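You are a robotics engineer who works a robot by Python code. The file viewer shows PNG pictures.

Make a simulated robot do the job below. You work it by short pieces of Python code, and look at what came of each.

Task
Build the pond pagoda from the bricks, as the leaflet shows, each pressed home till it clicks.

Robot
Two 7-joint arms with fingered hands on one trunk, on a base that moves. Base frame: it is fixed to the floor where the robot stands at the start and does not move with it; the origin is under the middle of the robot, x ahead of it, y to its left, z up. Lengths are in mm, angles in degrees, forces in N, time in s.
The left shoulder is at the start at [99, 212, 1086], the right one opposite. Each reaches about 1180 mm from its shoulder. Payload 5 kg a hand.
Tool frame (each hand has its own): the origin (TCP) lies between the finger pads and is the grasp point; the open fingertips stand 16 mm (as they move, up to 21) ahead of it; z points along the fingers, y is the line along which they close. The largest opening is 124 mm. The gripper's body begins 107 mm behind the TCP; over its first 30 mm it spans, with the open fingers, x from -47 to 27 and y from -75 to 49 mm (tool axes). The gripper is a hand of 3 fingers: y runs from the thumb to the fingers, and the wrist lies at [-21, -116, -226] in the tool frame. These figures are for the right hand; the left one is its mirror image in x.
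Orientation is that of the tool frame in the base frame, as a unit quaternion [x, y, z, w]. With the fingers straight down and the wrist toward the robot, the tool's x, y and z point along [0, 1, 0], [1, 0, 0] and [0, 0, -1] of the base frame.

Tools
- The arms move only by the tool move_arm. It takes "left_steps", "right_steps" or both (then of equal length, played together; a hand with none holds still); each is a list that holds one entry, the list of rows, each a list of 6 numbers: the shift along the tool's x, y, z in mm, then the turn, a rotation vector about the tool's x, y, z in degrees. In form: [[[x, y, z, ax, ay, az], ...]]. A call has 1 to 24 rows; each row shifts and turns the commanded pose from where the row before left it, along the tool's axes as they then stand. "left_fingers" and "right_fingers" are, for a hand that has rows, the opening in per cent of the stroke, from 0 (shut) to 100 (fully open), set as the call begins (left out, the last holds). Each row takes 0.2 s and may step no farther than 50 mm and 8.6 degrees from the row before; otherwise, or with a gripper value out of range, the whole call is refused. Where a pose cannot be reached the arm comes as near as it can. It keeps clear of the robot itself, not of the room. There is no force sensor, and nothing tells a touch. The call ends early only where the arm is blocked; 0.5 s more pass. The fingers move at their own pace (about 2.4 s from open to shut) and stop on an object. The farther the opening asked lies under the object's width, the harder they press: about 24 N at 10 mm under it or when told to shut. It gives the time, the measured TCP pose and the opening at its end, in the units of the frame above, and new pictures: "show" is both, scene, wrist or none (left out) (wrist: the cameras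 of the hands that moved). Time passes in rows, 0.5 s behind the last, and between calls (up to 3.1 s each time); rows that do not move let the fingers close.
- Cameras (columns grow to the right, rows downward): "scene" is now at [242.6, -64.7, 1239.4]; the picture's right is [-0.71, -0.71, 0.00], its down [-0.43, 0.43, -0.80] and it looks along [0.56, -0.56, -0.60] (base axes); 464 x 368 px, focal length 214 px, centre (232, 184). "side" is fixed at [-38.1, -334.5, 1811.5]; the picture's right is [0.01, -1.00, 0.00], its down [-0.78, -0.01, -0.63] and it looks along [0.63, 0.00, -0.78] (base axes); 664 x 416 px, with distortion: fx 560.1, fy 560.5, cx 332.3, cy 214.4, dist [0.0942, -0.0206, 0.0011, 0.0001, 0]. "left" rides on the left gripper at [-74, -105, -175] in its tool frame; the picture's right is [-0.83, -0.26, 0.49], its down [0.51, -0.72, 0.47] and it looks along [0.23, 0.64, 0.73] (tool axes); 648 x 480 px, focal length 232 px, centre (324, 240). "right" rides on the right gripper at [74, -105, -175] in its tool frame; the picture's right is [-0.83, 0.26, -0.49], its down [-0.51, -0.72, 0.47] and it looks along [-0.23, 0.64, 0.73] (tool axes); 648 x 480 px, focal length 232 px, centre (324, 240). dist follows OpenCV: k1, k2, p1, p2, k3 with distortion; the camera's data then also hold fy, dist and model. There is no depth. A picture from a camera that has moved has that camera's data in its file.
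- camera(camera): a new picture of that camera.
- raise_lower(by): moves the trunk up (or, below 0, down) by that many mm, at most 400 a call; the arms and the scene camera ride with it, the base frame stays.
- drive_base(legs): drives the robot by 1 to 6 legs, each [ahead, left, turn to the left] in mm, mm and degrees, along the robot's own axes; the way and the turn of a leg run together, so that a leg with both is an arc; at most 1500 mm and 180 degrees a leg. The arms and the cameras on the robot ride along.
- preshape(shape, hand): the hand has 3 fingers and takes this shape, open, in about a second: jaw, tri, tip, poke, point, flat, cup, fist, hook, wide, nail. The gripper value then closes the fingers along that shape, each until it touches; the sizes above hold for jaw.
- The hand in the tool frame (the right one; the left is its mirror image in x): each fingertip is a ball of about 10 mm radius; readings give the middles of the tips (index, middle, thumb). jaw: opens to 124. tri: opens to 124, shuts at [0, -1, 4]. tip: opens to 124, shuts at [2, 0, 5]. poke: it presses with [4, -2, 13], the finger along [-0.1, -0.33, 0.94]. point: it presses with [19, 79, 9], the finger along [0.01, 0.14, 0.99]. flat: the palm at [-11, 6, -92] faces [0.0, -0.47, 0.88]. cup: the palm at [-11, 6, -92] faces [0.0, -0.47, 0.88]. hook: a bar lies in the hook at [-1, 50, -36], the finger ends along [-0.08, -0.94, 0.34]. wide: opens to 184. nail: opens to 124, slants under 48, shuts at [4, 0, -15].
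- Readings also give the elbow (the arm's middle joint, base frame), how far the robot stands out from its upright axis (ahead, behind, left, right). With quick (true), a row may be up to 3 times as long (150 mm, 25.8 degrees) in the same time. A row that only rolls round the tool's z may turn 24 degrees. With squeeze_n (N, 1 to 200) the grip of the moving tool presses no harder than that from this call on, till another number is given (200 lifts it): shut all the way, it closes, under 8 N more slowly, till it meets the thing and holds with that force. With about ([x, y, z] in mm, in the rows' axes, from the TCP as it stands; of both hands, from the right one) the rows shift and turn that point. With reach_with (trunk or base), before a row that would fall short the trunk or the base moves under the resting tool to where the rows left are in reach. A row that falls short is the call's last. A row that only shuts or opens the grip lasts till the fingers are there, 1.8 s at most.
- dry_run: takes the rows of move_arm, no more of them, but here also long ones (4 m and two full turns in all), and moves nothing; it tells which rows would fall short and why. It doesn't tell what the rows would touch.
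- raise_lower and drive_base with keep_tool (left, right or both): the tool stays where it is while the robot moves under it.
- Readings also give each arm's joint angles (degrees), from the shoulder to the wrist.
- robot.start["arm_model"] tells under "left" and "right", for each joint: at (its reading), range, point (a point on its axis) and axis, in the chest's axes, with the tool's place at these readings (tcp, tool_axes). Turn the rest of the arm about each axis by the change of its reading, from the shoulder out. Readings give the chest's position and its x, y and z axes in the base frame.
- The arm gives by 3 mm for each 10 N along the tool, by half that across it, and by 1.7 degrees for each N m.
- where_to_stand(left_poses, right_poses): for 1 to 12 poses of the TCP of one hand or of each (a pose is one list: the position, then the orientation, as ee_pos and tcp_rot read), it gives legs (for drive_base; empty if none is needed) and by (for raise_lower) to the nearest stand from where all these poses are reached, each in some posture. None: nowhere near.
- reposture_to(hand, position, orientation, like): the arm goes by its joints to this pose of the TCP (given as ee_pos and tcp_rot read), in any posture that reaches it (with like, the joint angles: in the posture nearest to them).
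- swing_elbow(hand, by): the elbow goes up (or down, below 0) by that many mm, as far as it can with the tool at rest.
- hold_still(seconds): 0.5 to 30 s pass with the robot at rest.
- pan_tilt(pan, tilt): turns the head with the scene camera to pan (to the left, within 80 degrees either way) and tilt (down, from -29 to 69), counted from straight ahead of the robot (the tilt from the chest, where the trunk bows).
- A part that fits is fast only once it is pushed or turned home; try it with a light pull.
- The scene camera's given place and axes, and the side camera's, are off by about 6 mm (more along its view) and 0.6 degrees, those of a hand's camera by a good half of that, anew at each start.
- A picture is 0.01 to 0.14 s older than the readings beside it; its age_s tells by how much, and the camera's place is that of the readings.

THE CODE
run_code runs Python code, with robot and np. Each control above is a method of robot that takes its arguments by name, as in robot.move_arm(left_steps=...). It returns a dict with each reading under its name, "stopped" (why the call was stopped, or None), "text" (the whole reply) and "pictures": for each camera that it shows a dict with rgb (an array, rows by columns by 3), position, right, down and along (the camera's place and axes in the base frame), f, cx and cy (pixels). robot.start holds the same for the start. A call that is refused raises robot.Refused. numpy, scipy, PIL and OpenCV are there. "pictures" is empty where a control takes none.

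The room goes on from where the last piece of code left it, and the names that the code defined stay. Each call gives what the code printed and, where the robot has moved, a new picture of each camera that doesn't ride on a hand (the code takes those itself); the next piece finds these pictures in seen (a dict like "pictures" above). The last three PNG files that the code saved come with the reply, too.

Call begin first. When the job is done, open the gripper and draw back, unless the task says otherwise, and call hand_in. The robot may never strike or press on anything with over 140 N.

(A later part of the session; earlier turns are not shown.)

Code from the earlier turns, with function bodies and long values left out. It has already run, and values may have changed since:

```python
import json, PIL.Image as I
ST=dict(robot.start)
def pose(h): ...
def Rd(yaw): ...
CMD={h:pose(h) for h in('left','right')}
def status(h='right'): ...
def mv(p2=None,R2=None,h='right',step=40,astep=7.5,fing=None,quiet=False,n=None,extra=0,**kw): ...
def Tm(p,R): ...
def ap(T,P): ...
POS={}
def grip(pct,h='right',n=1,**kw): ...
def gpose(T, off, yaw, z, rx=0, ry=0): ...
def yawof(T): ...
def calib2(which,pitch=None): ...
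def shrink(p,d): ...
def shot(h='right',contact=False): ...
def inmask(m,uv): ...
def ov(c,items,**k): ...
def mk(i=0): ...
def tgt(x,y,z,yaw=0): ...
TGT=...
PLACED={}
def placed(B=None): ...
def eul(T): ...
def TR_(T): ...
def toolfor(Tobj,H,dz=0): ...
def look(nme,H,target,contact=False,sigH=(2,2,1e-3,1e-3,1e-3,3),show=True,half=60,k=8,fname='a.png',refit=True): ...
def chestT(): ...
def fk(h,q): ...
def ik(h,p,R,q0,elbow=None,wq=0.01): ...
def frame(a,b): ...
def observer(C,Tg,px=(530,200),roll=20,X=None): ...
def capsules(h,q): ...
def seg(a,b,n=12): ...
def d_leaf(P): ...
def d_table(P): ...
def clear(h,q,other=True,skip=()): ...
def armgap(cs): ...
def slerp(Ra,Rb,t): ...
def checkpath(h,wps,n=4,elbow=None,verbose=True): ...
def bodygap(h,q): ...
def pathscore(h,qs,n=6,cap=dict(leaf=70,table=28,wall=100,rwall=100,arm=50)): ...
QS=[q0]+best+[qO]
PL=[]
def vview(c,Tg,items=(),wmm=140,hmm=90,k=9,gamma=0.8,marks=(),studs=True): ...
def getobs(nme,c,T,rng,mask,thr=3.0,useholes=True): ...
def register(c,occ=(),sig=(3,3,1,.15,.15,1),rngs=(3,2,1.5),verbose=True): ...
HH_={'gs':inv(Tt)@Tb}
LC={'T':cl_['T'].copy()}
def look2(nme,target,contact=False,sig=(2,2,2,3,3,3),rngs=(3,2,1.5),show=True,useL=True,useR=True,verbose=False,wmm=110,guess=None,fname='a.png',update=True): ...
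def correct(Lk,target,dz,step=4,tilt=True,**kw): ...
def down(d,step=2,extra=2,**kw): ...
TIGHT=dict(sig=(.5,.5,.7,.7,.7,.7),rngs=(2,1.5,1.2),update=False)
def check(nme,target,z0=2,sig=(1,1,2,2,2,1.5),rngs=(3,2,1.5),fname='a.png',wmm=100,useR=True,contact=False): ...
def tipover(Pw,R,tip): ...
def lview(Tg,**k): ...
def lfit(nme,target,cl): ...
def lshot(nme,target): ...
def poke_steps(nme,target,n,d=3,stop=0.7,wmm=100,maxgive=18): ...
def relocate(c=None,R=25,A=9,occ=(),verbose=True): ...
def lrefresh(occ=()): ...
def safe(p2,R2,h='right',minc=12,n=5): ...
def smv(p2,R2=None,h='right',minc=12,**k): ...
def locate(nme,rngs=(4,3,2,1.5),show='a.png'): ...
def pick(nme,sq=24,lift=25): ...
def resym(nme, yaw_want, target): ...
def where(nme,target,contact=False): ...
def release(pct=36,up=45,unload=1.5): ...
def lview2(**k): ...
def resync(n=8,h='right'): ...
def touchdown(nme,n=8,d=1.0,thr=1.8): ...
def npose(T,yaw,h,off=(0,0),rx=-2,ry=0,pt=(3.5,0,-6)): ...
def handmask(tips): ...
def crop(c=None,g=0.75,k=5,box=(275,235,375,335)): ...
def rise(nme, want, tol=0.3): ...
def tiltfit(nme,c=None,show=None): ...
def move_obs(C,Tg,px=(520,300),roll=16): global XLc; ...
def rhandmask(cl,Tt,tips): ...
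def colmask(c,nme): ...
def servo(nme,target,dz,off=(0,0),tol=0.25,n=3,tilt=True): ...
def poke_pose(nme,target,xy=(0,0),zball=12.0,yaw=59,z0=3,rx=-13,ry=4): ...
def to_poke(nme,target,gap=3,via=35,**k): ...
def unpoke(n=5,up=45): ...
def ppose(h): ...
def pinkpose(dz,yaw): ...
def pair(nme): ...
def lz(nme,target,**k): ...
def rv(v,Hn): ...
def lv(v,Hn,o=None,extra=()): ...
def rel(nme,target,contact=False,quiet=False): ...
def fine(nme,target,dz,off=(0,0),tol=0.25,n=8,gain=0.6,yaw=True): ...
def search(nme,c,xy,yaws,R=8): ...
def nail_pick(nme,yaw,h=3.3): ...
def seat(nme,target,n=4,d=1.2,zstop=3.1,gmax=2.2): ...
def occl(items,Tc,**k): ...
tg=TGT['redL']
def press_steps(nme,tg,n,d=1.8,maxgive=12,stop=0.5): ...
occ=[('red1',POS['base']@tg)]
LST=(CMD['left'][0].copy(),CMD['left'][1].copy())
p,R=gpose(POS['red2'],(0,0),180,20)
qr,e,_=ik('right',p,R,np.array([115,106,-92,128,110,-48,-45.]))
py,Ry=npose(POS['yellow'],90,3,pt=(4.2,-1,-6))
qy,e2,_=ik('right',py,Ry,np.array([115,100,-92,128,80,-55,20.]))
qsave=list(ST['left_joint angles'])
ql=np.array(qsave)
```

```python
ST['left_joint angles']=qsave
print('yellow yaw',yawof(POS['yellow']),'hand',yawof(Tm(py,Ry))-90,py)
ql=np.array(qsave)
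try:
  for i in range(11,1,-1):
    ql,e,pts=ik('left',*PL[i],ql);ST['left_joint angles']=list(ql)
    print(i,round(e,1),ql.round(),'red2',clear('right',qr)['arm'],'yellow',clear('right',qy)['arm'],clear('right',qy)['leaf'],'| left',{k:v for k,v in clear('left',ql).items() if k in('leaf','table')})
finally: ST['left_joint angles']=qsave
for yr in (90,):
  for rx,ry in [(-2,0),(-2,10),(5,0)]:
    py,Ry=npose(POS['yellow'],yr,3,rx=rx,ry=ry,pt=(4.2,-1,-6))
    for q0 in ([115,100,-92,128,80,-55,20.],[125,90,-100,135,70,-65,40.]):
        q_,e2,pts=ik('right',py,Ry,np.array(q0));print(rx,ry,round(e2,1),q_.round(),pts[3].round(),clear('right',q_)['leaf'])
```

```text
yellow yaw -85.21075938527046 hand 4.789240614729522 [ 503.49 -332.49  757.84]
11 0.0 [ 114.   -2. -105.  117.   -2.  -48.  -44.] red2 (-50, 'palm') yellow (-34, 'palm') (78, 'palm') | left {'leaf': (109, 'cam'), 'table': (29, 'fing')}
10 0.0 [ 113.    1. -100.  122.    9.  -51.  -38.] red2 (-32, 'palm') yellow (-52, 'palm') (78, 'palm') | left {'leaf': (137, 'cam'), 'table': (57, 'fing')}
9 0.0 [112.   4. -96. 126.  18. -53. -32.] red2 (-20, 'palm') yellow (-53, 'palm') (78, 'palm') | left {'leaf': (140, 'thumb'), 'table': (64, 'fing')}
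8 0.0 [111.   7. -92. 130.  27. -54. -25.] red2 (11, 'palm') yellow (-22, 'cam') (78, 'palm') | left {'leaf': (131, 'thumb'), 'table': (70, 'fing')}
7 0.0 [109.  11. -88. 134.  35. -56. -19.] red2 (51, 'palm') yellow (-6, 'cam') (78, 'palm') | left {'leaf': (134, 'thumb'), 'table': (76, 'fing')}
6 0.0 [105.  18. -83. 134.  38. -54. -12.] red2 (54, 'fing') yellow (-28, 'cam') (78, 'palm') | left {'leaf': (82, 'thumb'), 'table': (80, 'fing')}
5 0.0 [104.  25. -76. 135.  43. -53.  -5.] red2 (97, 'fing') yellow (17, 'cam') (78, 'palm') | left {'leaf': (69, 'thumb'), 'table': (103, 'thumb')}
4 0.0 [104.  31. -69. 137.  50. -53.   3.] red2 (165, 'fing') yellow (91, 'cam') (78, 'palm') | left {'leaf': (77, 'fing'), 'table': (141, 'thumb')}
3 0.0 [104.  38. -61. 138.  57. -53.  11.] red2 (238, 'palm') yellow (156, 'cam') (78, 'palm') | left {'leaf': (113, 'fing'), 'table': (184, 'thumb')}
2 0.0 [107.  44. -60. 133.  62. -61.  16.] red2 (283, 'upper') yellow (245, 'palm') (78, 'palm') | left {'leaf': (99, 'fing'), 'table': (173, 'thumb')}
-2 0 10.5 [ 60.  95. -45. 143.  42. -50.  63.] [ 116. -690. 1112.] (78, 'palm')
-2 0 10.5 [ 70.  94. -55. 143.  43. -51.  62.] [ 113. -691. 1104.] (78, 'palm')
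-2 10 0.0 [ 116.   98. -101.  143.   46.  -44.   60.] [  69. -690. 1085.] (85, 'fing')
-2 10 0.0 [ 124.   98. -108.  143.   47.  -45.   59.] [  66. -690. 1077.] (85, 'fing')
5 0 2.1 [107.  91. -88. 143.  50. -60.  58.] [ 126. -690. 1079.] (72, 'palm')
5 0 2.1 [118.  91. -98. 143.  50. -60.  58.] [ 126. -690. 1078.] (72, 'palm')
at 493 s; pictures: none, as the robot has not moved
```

```python
for i in (10,9,8,7,6,5): smv(*PL[i],h='left',step=20,astep=4)
grip(64,n=2)
p,R=gpose(POS['red2'],(0,0),180,20)
smv((560,-470,895),Rd(56),step=25);smv(p+[10,-5,75],R,step=20,extra=1)
c=locate('red2');status();print(np.array(ST['right_fingertips']))
```

```text
left [ 467.4 -416.3  865.3] elbow [564.7, 190.1, 975.5] err [-0.63  1.08  0.3 ] {'table': (58, 'fing')}
left [ 454.1 -383.6  865. ] elbow [561.3, 212.5, 961.6] err [-1.73  0.73  0.  ] {'table': (65, 'fing')}
left [ 437.1 -348.3  866.9] elbow [560.2, 238.7, 957.9] err [-0.07  1.96  1.9 ] {'table': (71, 'fing')}
left [ 412.4 -313.8  864.9] elbow [554.5, 265.8, 940.9] err [-0.5   1.47 -0.1 ] {'table': (76, 'fing')}
left [ 460.  -272.6  865.8] elbow [533.9, 328.8, 917.7] err [0.49 1.   0.8 ] {'leaf': (80, 'thumb'), 'table': (81, 'fing')}
left [ 497.3 -224.9  891.1] elbow [514.5, 381.2, 919.1] err [-0.54  1.86 -0.17] {'leaf': (68, 'thumb')}
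right [ 560.2 -471.6  895.4] elbow [83.5, -690.2, 1089.6] err [ 0.2 -1.6  0.4] {}
right [ 472.3 -445.2  855.9] elbow [2.6, -682.2, 1112.3] err [ 0.24 -2.24  0.1 ] {}
  fit red2 edges 128 holes 8 med 0.26 dx [-1.77 -0.84 -0.    0.   -0.   -0.03] -> [ 462.36 -436.02  760.8 ] [  -0.     -0.   -124.28]
  in tool [12.54  0.87 94.91]
t506 right [ 472.3 -445.2  855.9] err [ 0.24 -2.24  0.1 ] [ 0.08 -0.14  0.06] w 77.2 q [113.7, 106.4, -80.9, 127.6, 115.2, -56.1, -42.7] elbow [   2.6 -682.2 1112.3] wall 166
[[ 11.6  49.3   5.6]
 [-12.7  50.1   4.9]
 [ -0.2 -50.8   3.2]]
at 506 s; pictures: scene, side, a.png
```

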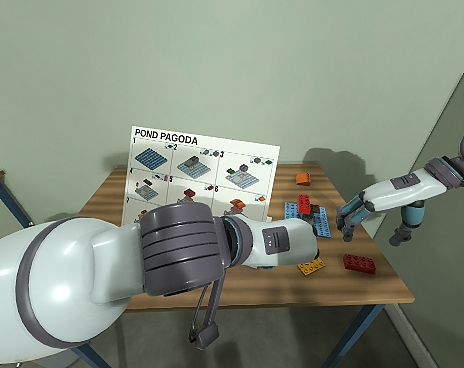

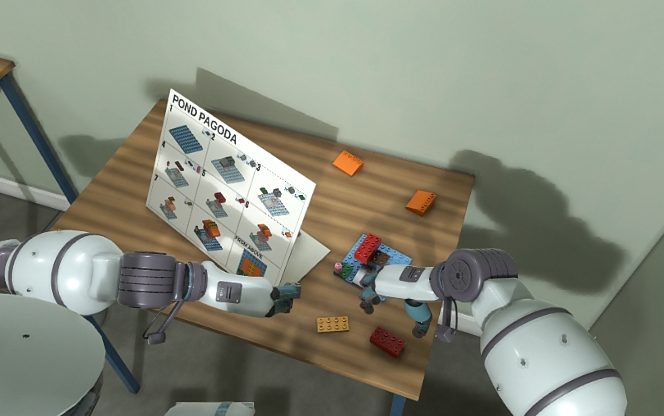

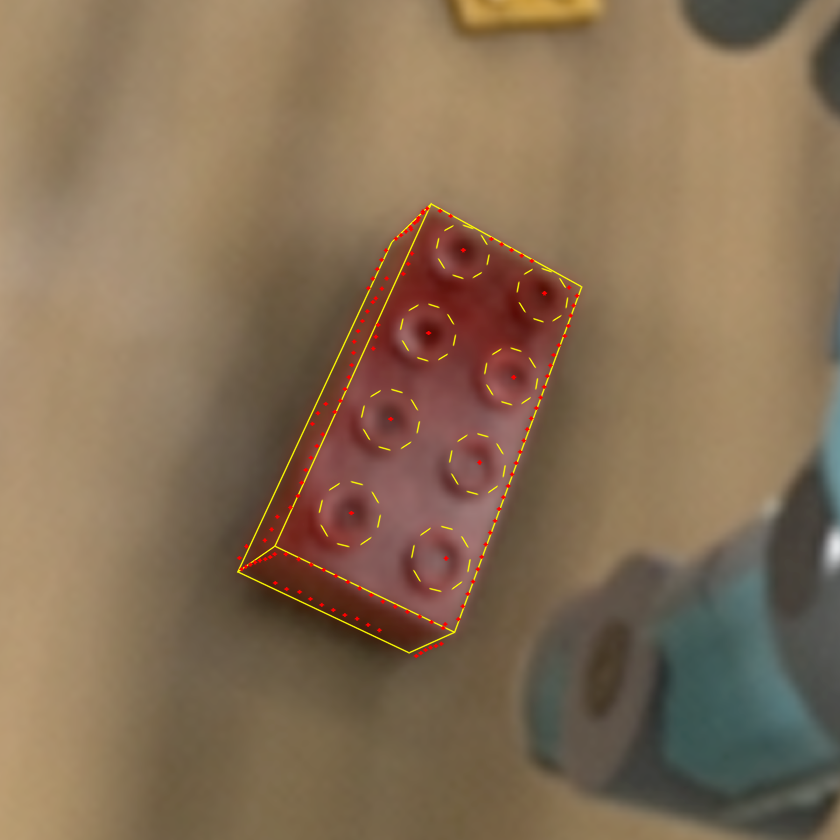

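```python
p,R=gpose(POS['red2'],(0,1.5),180,19.5)
smv(p+[0,0,30],R,step=15,extra=1);c=locate('red2',show=None)
p,R=gpose(POS['red2'],(0,1.5),180,19.5)
smv(p,R,step=8,extra=2);c=locate('red2');status()
```

```text
right [ 462.5 -438.4  809.9] elbow [-0.5, -680.6, 1111.9] err [-1.1  -1.54 -0.4 ] {}
  fit red2 edges 85 holes 7 med 0.31 dx [ 0.51 -0.29 -0.    0.    0.    0.23] -> [ 461.83 -436.28  760.8 ] [  -0.     -0.   -124.05]
  in tool [ 1.83  0.38 49.36]
right [ 462.8 -438.7  780.8] elbow [8.9, -681.1, 1115.3] err [-0.27 -1.58  0.5 ] {'table': (68, 'palm')}
  fit red2 edges 101 holes 6 med 0.41 dx [-0.33 -0.41 -0.    0.    0.   -0.03] -> [ 461.67 -435.77  760.8 ] [   0.     -0.   -124.07]
  in tool [ 2.02  0.86 19.58]
t508 right [ 462.8 -438.7  780.8] err [-0.27 -1.58  0.5 ] [ 0.25  0.04 -0.03] w 77.2 q [108.9, 106.0, -86.8, 128.3, 111.8, -47.1, -46.0] elbow [   8.9 -681.1 1115.3] wall 169
at 508 s; pictures: scene, side, a.png
```

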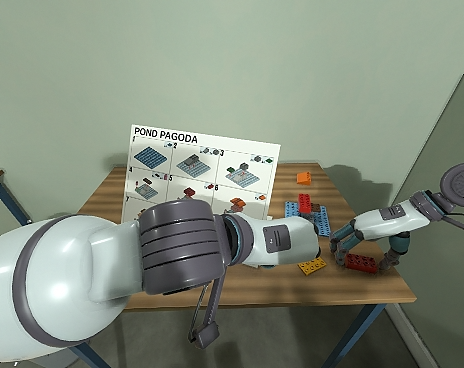

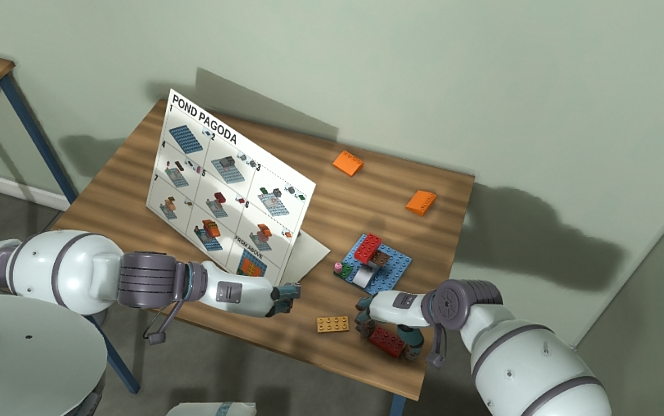

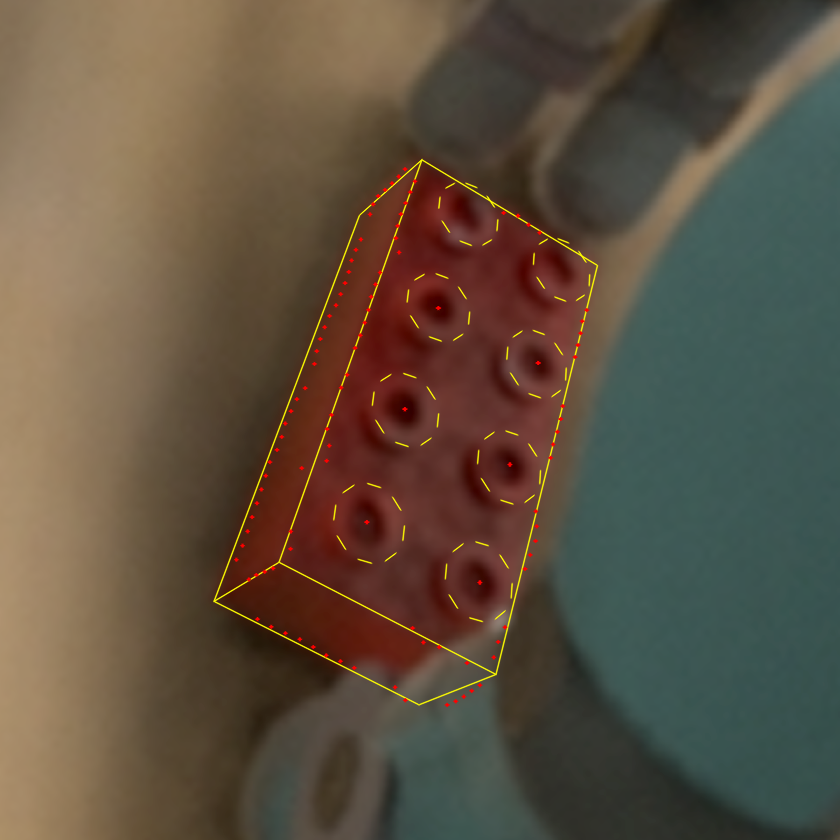

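```python
p,R=CMD['right'];mv(p+R@[1.3,0.8,0],step=2,extra=2,quiet=True);c=locate('red2',show=None)
pick('red2',sq=18)
```

```text
fit red2 edges 98 holes 8 med 0.57 dx [ 0.88  0.56 -0.    0.    0.   -0.15] -> [ 461.64 -436.81  760.8 ] [   0.     -0.   -124.23]
  in tool [ 0.46 -0.5  19.54]
w 57.1 [[11.4, 37.9, 4.2], [-11.8, 39.6, 4.8], [-0.3, -40.0, 4.4]]
  fit red2 edges 66 holes 5 med 0.37 dx [ 0.02  0.18 -0.    0.    0.    0.37] -> [ 461.76 -436.92  760.89] [  -0.05    0.03 -123.85]
  fit red2 edges 80 holes 5 med 0.13 dx [ 0.36 -0.18 -0.    0.   -0.    0.53] -> [ 461.23 -436.41  786.08] [  -0.      0.02 -123.34]
H [ 0.28 -0.52 19.54] [ 0.46 -0.88 19.54] w 56.7
at 512 s; pictures: scene, side, p.png
```

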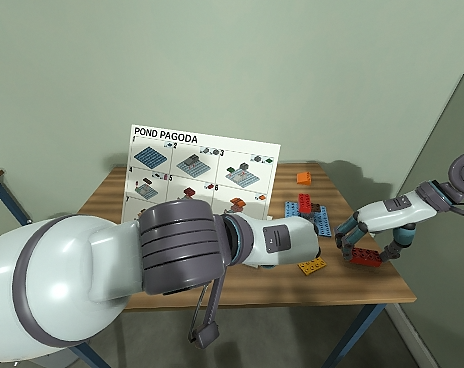

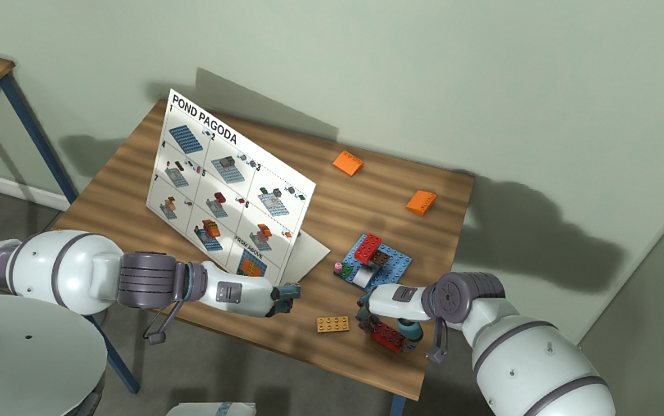

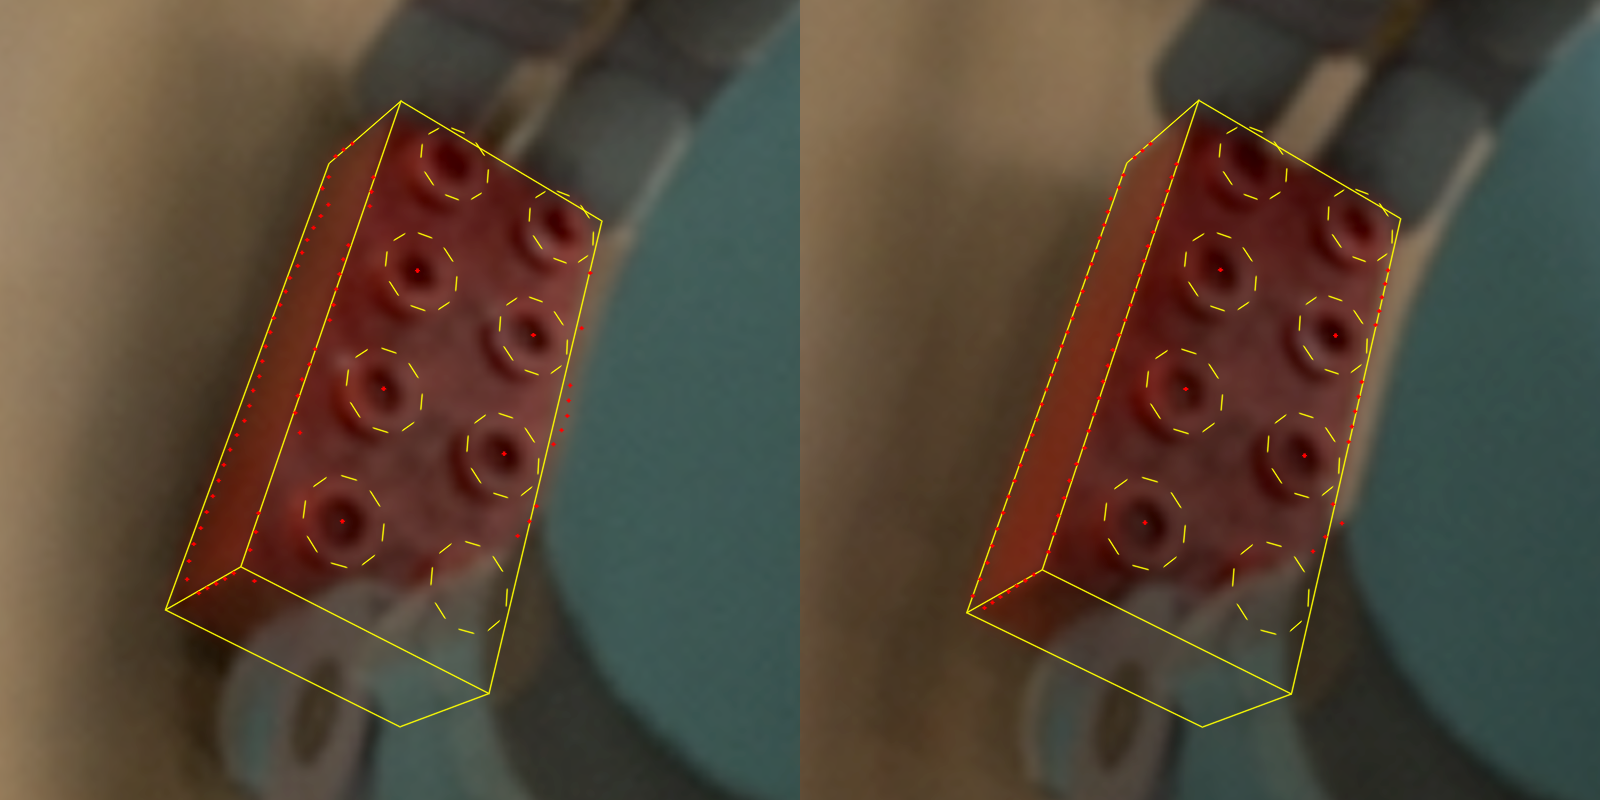

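```python
smv(CMD['right'][0]+[0,0,60],step=15)
smv((630,-500,880),Rd(45),step=25)
tg=TGT['redR'];print(resym('red2',-32,tg))
ph,Rh=toolfor(POS['base']@tg@Tm((0,-25,0),np.eye(3)),HH_['red2'],32)
smv(ph+[0,-10,0],Rh,step=20,astep=6)
for i in (6,7,8,9,10): smv(*PL[i],h='left',step=20,astep=4)
smv(*LST,h='left',step=15,astep=3,extra=2)
cl=shot('left');cl['T']=LC['T'].copy();cl['mask']=rhandmask(cl,Tm(*pose('right')),np.array(ST['right_fingertips']))
register(cl,sig=(1.5,1.5,1.5,.3,.3,.3),rngs=(4,3,2,1.5));LC['T']=cl['T'].copy()
I.fromarray(vview(cl,ap(POS['base'],[0,0,50]),placed(),wmm=200,hmm=130,k=6)).save('a.png');status()
```

```text
right [ 463.1 -437.4  866.2] elbow [-8.0, -679.0, 1118.5] err [ 0.66 -1.67  0.9 ] {'arm': (88, 'fing')}
right [ 630.3 -500.8  879.9] elbow [129.0, -692.7, 1085.5] err [ 0.3 -0.8 -0.1] {}
178.76836648345602
right [ 623.7 -461.8  862.2] elbow [163.9, -688.3, 1072.8] err [-0.3  -1.35 -1.34] {'leaf': (75, 'cam')}
left [ 458.7 -272.3  865.3] elbow [537.7, 328.2, 921.7] err [-0.81  1.3   0.3 ] {'leaf': (81, 'thumb'), 'table': (80, 'fing')}
left [ 411.7 -312.6  864.3] elbow [553.7, 265.4, 938.2] err [-1.2   2.67 -0.7 ] {'table': (75, 'fing')}
left [ 435.7 -348.5  866.1] elbow [559.1, 238.3, 952.1] err [-1.47  1.76  1.1 ] {'table': (70, 'fing')}
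left [ 455.7 -383.5  866.5] elbow [564.0, 211.9, 960.1] err [-0.13  0.83  1.5 ] {'table': (64, 'fing')}
left [ 468.1 -415.6  866. ] elbow [564.8, 186.5, 972.3] err [0.07 1.78 1.  ] {'table': (58, 'fing'), 'arm': (67, 'thumb')}
left [ 466.4 -426.3  851.3] elbow [564.6, 164.0, 967.5] err [-0.77  0.58  0.77] {'table': (27, 'fing'), 'arm': (70, 'thumb')}
  fit base edges 65 holes 4 med 0.17 dx [-0.02  0.55  0.05  0.16  0.02 -0.09] -> [ 645.83 -414.52  760.85] [  0.16   0.02 -32.58]
t527 right [ 623.7 -461.5  862.1] err [-0.3  -1.05 -1.44] [ 0.02 -0.47  0.21] w 55.5 q [107.0, 86.4, -69.3, 129.1, 53.6, -82.6, 77.6] elbow [ 162.5 -686.7 1074.2] wall 213
at 527 s; pictures: scene, side, a.png
```

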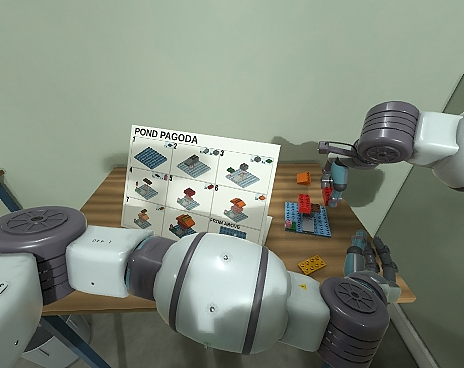

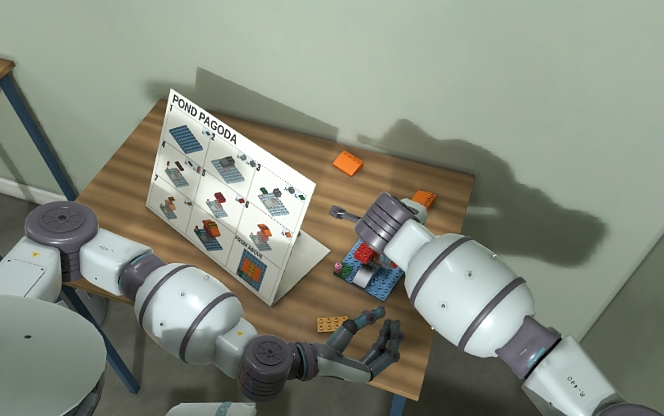

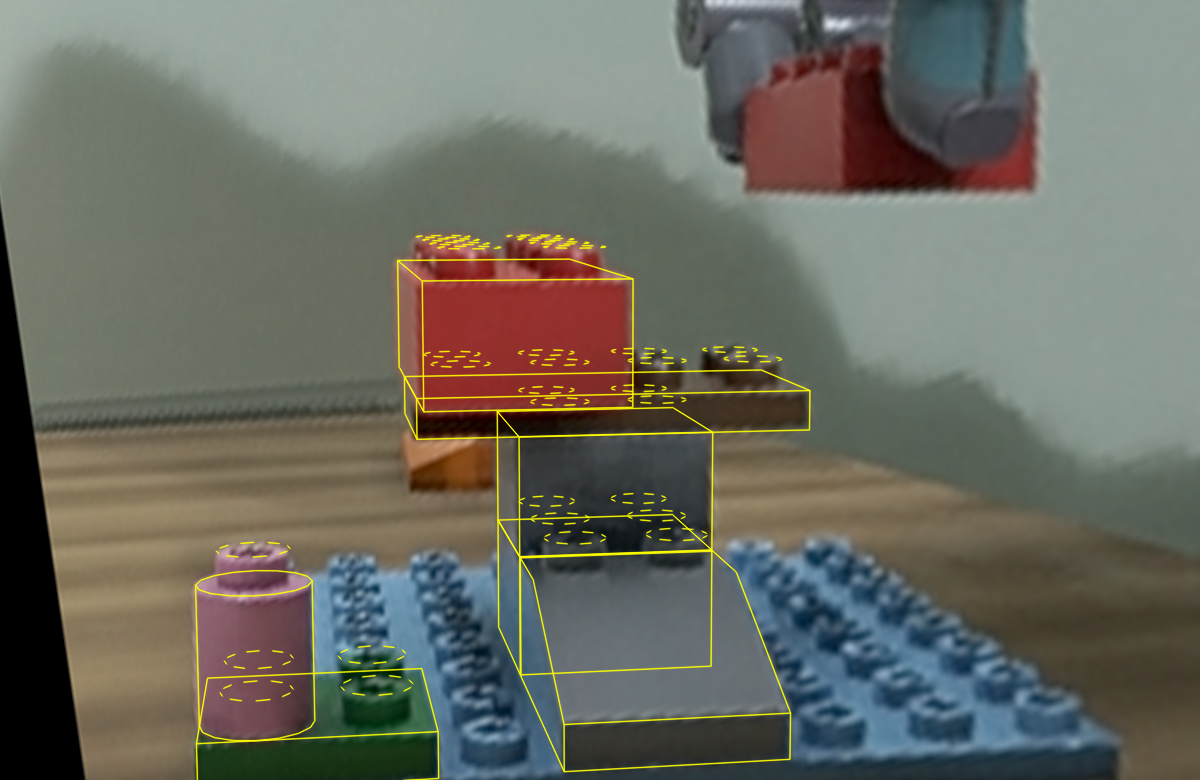

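```python
off=lambda tg,x,y: Tm((x,y,0),np.eye(3))@tg
smv(*toolfor(POS['base']@off(tg,0,-8),HH_['red2'],28),step=10,extra=1)
smv(*toolfor(POS['base']@off(tg,0,-8),HH_['red2'],13),step=6,extra=2)
Lk=look2('red2',tg,wmm=120)
```

```text
right [ 633.3 -436.   859.4] elbow [190.2, -682.2, 1068.7] err [ 0.17  0.11 -0.14] {'leaf': (57, 'cam'), 'arm': (74, 'thumb')}
right [ 633.4 -436.3  843.6] elbow [187.4, -684.8, 1069.9] err [ 0.27 -0.19 -0.94] {'leaf': (53, 'cam'), 'arm': (70, 'thumb')}
red2 rel [-0.24 -7.97 12.57] [-0.76  0.65 -0.18] | inhand [ 0.62 -1.24 20.01] | n [97, 61] med 0.13 | base [-0.09  0.06 -0.35] -0.10 | tool-cmd [ 0.04 -0.2   0.03] w 55.5
at 529 s; pictures: scene, side, a.png
```

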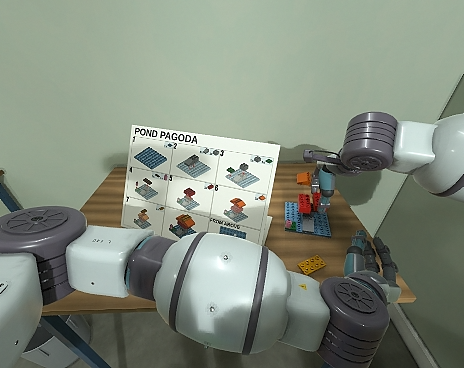

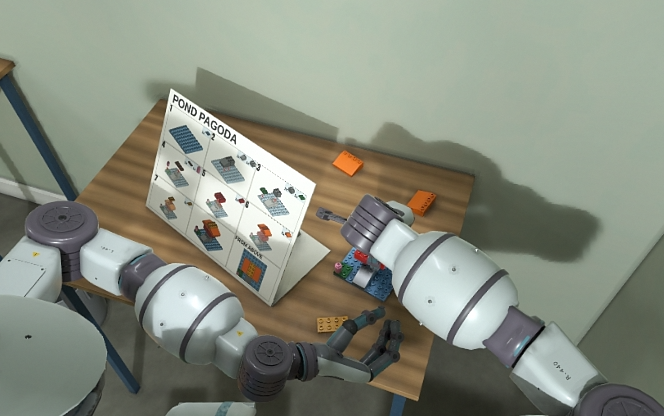

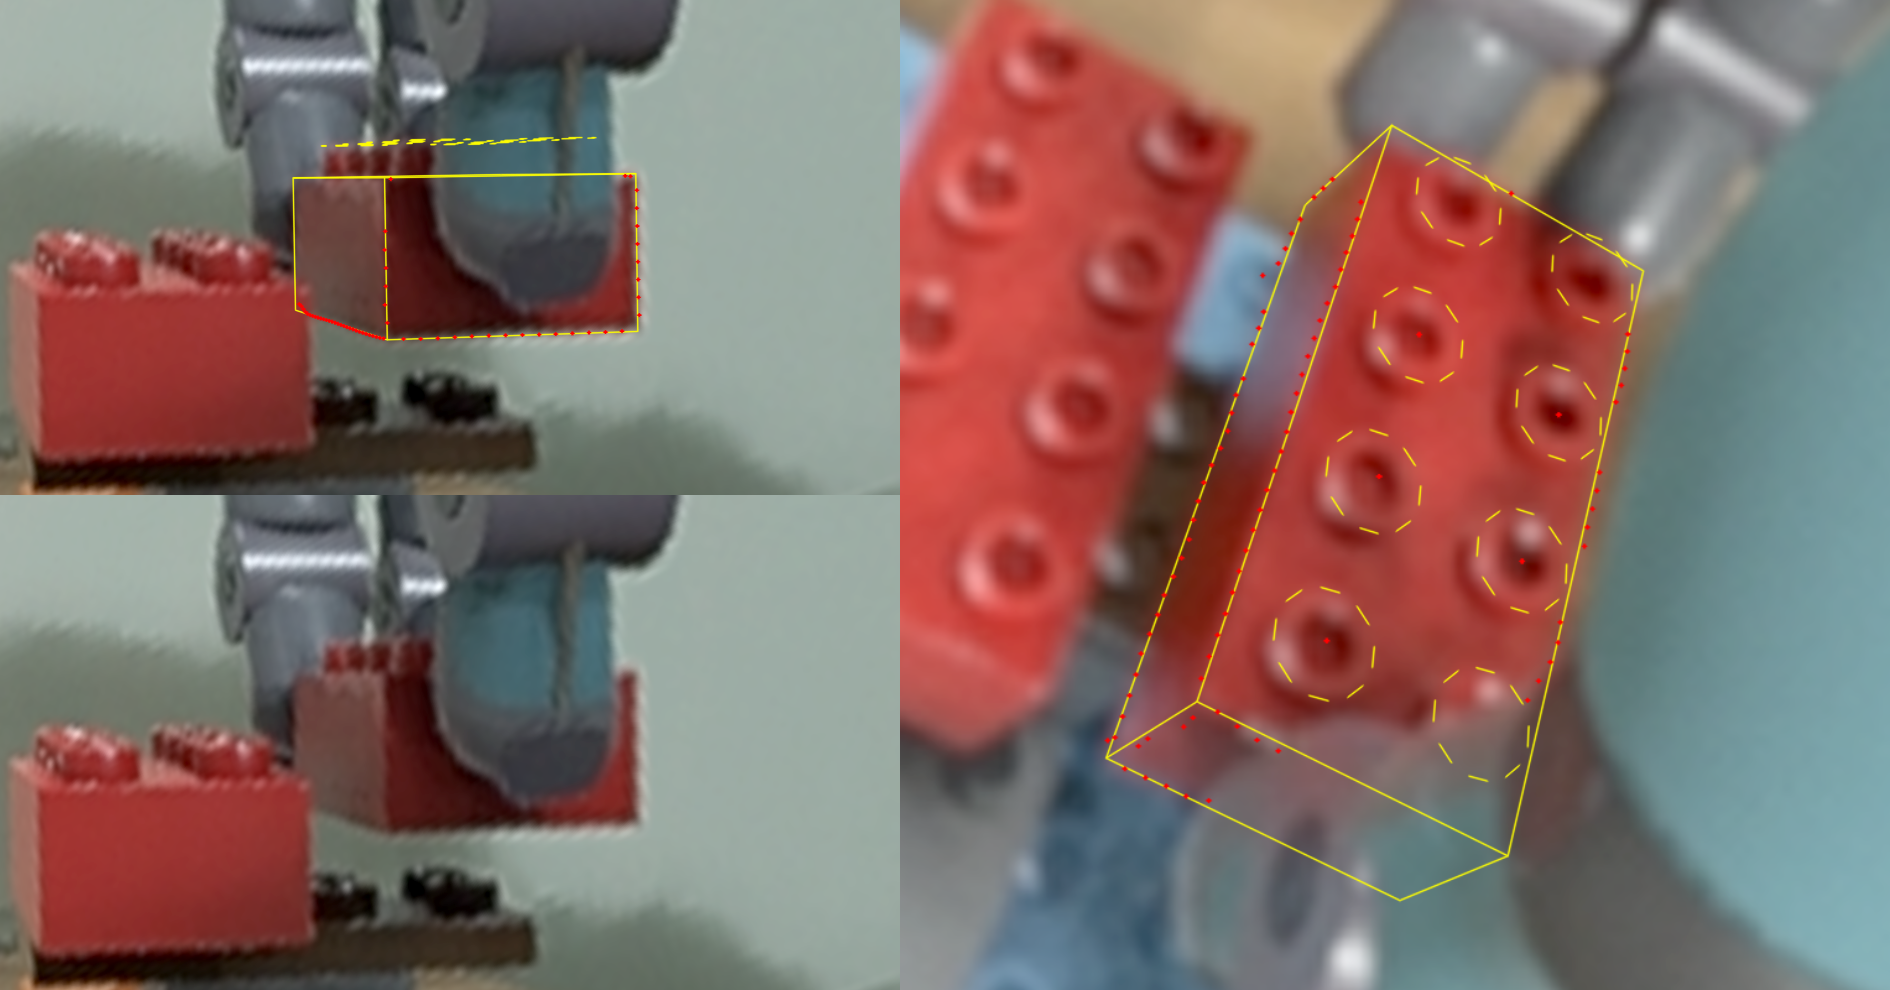

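```python
correct(Lk,off(tg,0,-2),7.5,step=3);rel('red2',tg)
fine('red2',tg,6.3,off=(0,-0.25),n=5,tol=0.3)
Lk=look2('red2',tg,wmm=120,**TIGHT)
```

```text
red2 off [ 0.12 -1.65  7.61] yaw -0.23 give 0.5
  red2 off [ 0.12 -1.65  7.62] yaw -0.24 give 0.5
  red2 off [-0.11 -0.7   6.68] yaw 0.28 give 0.9
  red2 off [-0.16 -0.8   6.7 ] yaw 0.29 give 1.1
  red2 off [0.69 0.32 6.4 ] yaw -0.21 give 0.9
  red2 off [-0.1  -1.07  6.78] yaw -0.23 give 0.7
red2 rel [-0.86 -0.25  5.47] [ 0.08 -0.53 -0.71] | inhand [ 0.39 -1.74 20.24] | n [77, 47] med 0.17 | base [-0.04 -0.48  0.25] 0.05 | tool-cmd [ 0.13  0.22 -0.15] w 55.4
at 533 s; pictures: scene, side, a.png
```

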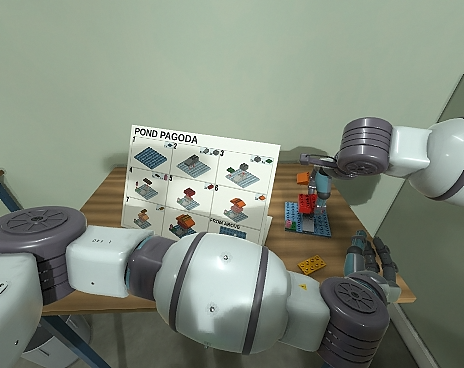

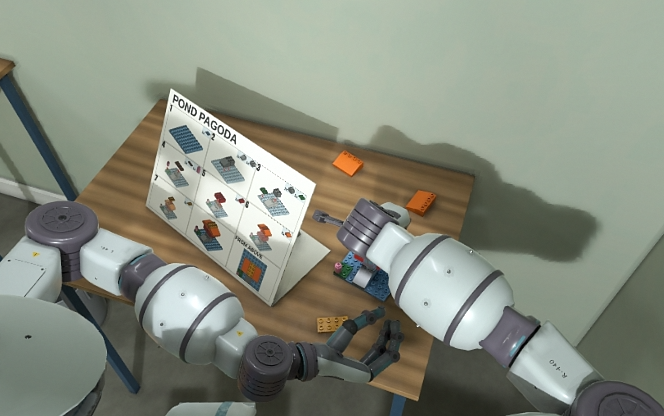

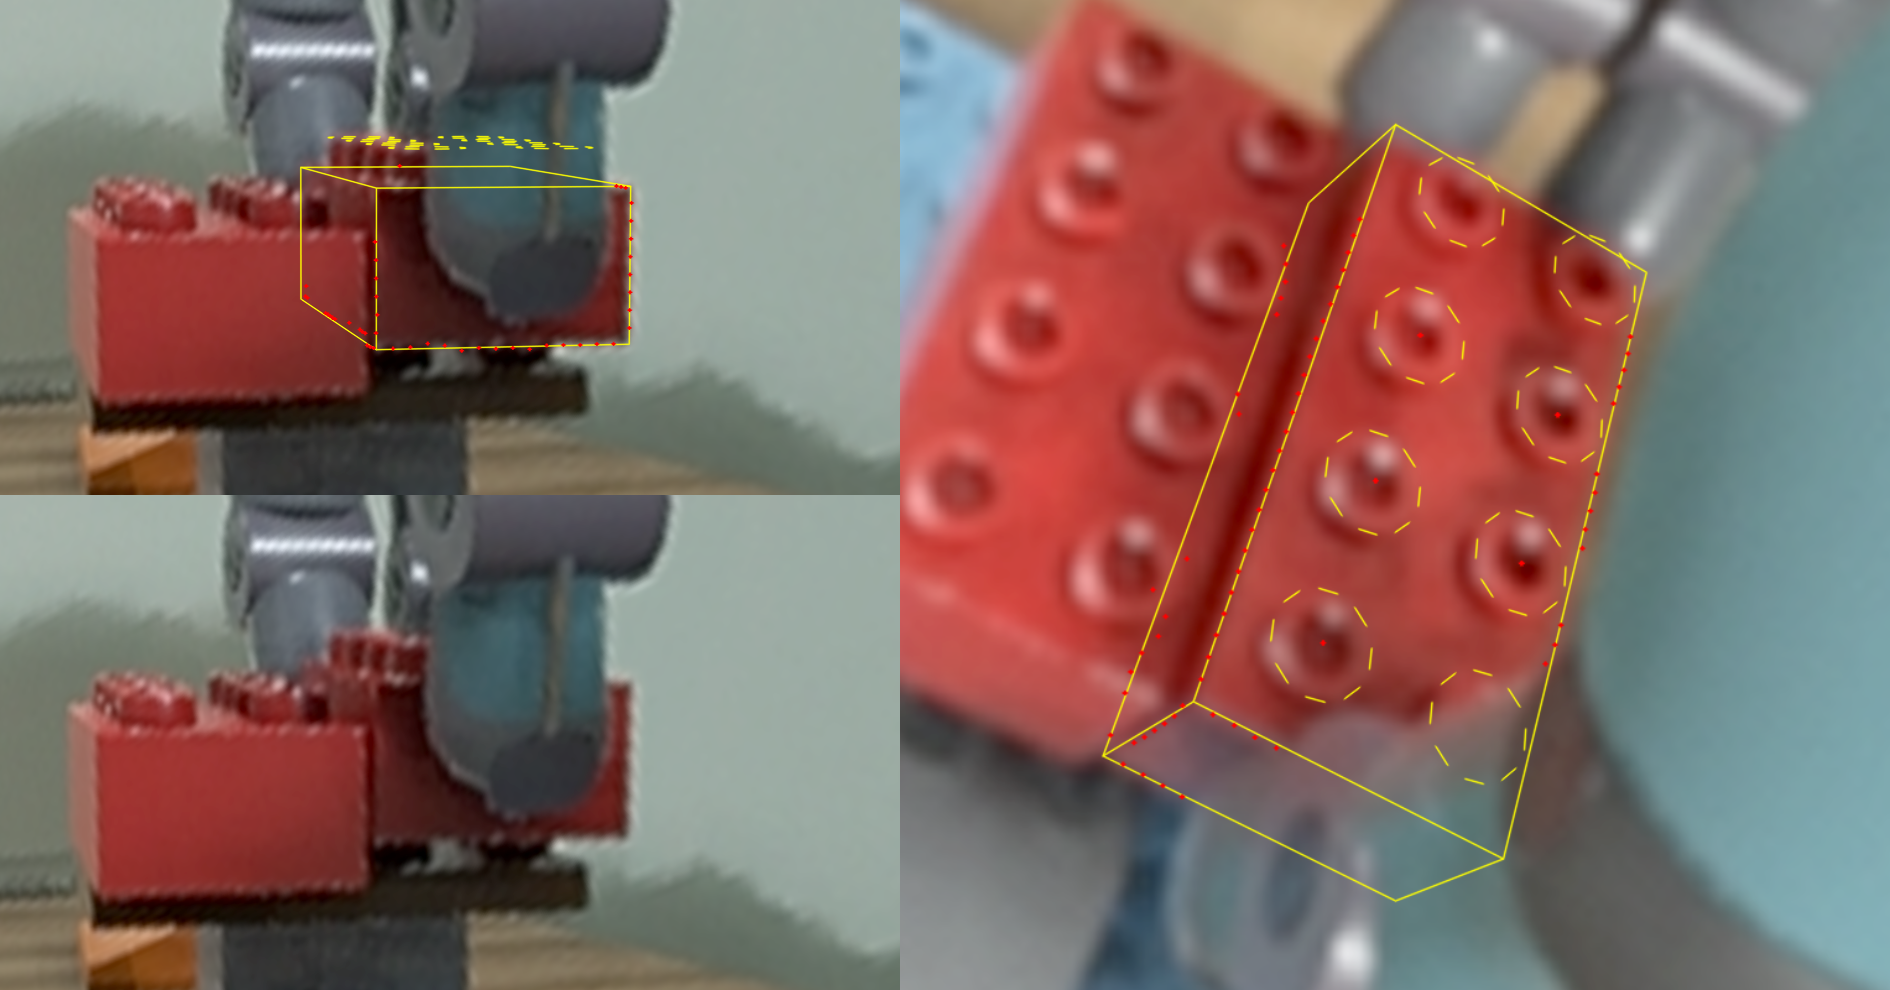

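```python
rel('red2',tg);seat('red2',tg,n=5)
Lk=look2('red2',tg,wmm=120,contact=True,**TIGHT);print(ST['right_fingertips'])
```

```text
red2 off [-0.36 -0.04  5.72] yaw -0.23 give 0.3
  red2 off [-0.26 -0.14  4.48] yaw -0.28 give 0.2
  red2 off [-0.3  -0.08  4.33] yaw -0.26 give 1.1
  red2 off [-0.43 -0.19  3.89] yaw -0.28 give 1.2
  red2 off [0.4  0.27 3.24] yaw -0.11 give 2.1
  red2 off [0.31 0.34 2.87] yaw -0.14 give 3.0
red2 rel [-0.01 -0.2   2.52] [ 0.19 -0.1  -0.36] | inhand [ 0.07 -1.57 20.32] | n [81, 57] med 0.18 | base [-0.26 -0.29  0.03] -0.22 | tool-cmd [0.87 0.15 2.99] w 55.8
[[12.8, 36.7, 4.9], [-12.1, 36.9, 5.3], [0.4, -41.2, 3.7]]
at 537 s; pictures: scene, side, a.png
```

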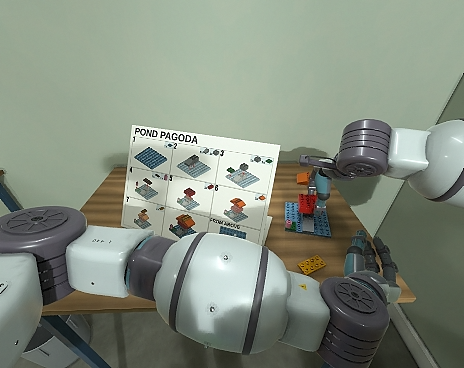

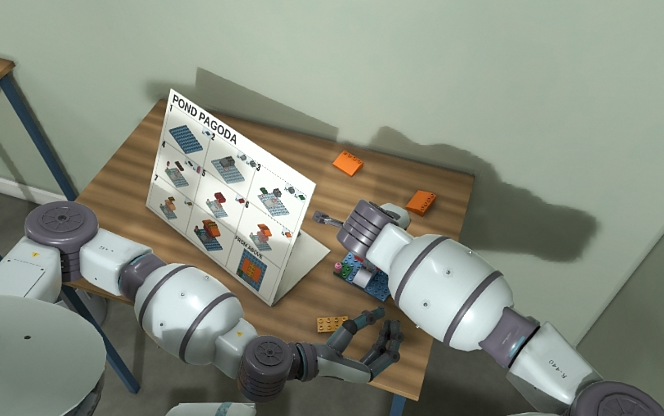

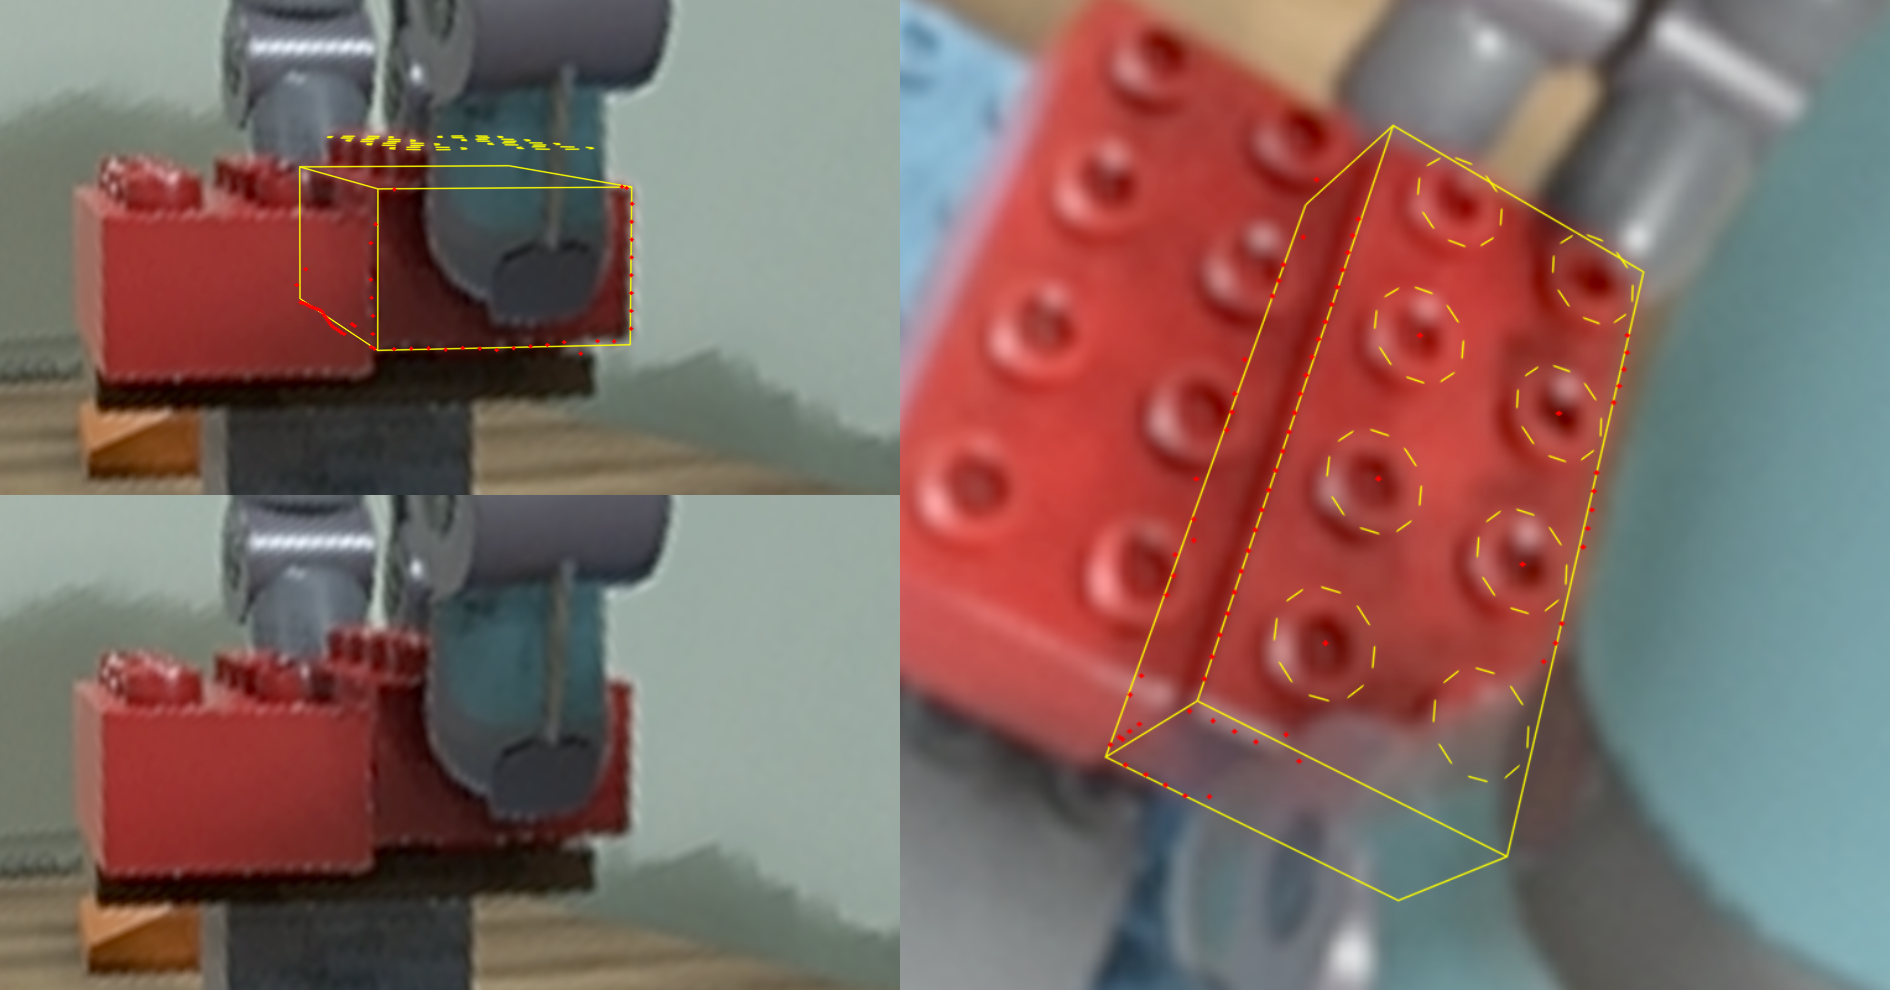

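```python
grip(0,n=2,squeeze_n=24)
press_steps('red2',tg,6,maxgive=10,stop=-0.6)
```

```text
red2 off [0.3  0.52 2.34] yaw -0.06 give 4.9
   w 55.8
  red2 off [0.31 0.46 0.61] yaw -0.07 give 3.8
   w 55.8
  red2 off [ 0.4   0.66 -0.48] yaw 0.00 give 4.9
   w 55.8
  red2 off [ 0.44  0.62 -0.93] yaw -0.02 give 6.3
   w 55.9
at 541 s; pictures: scene, side, a.png
```

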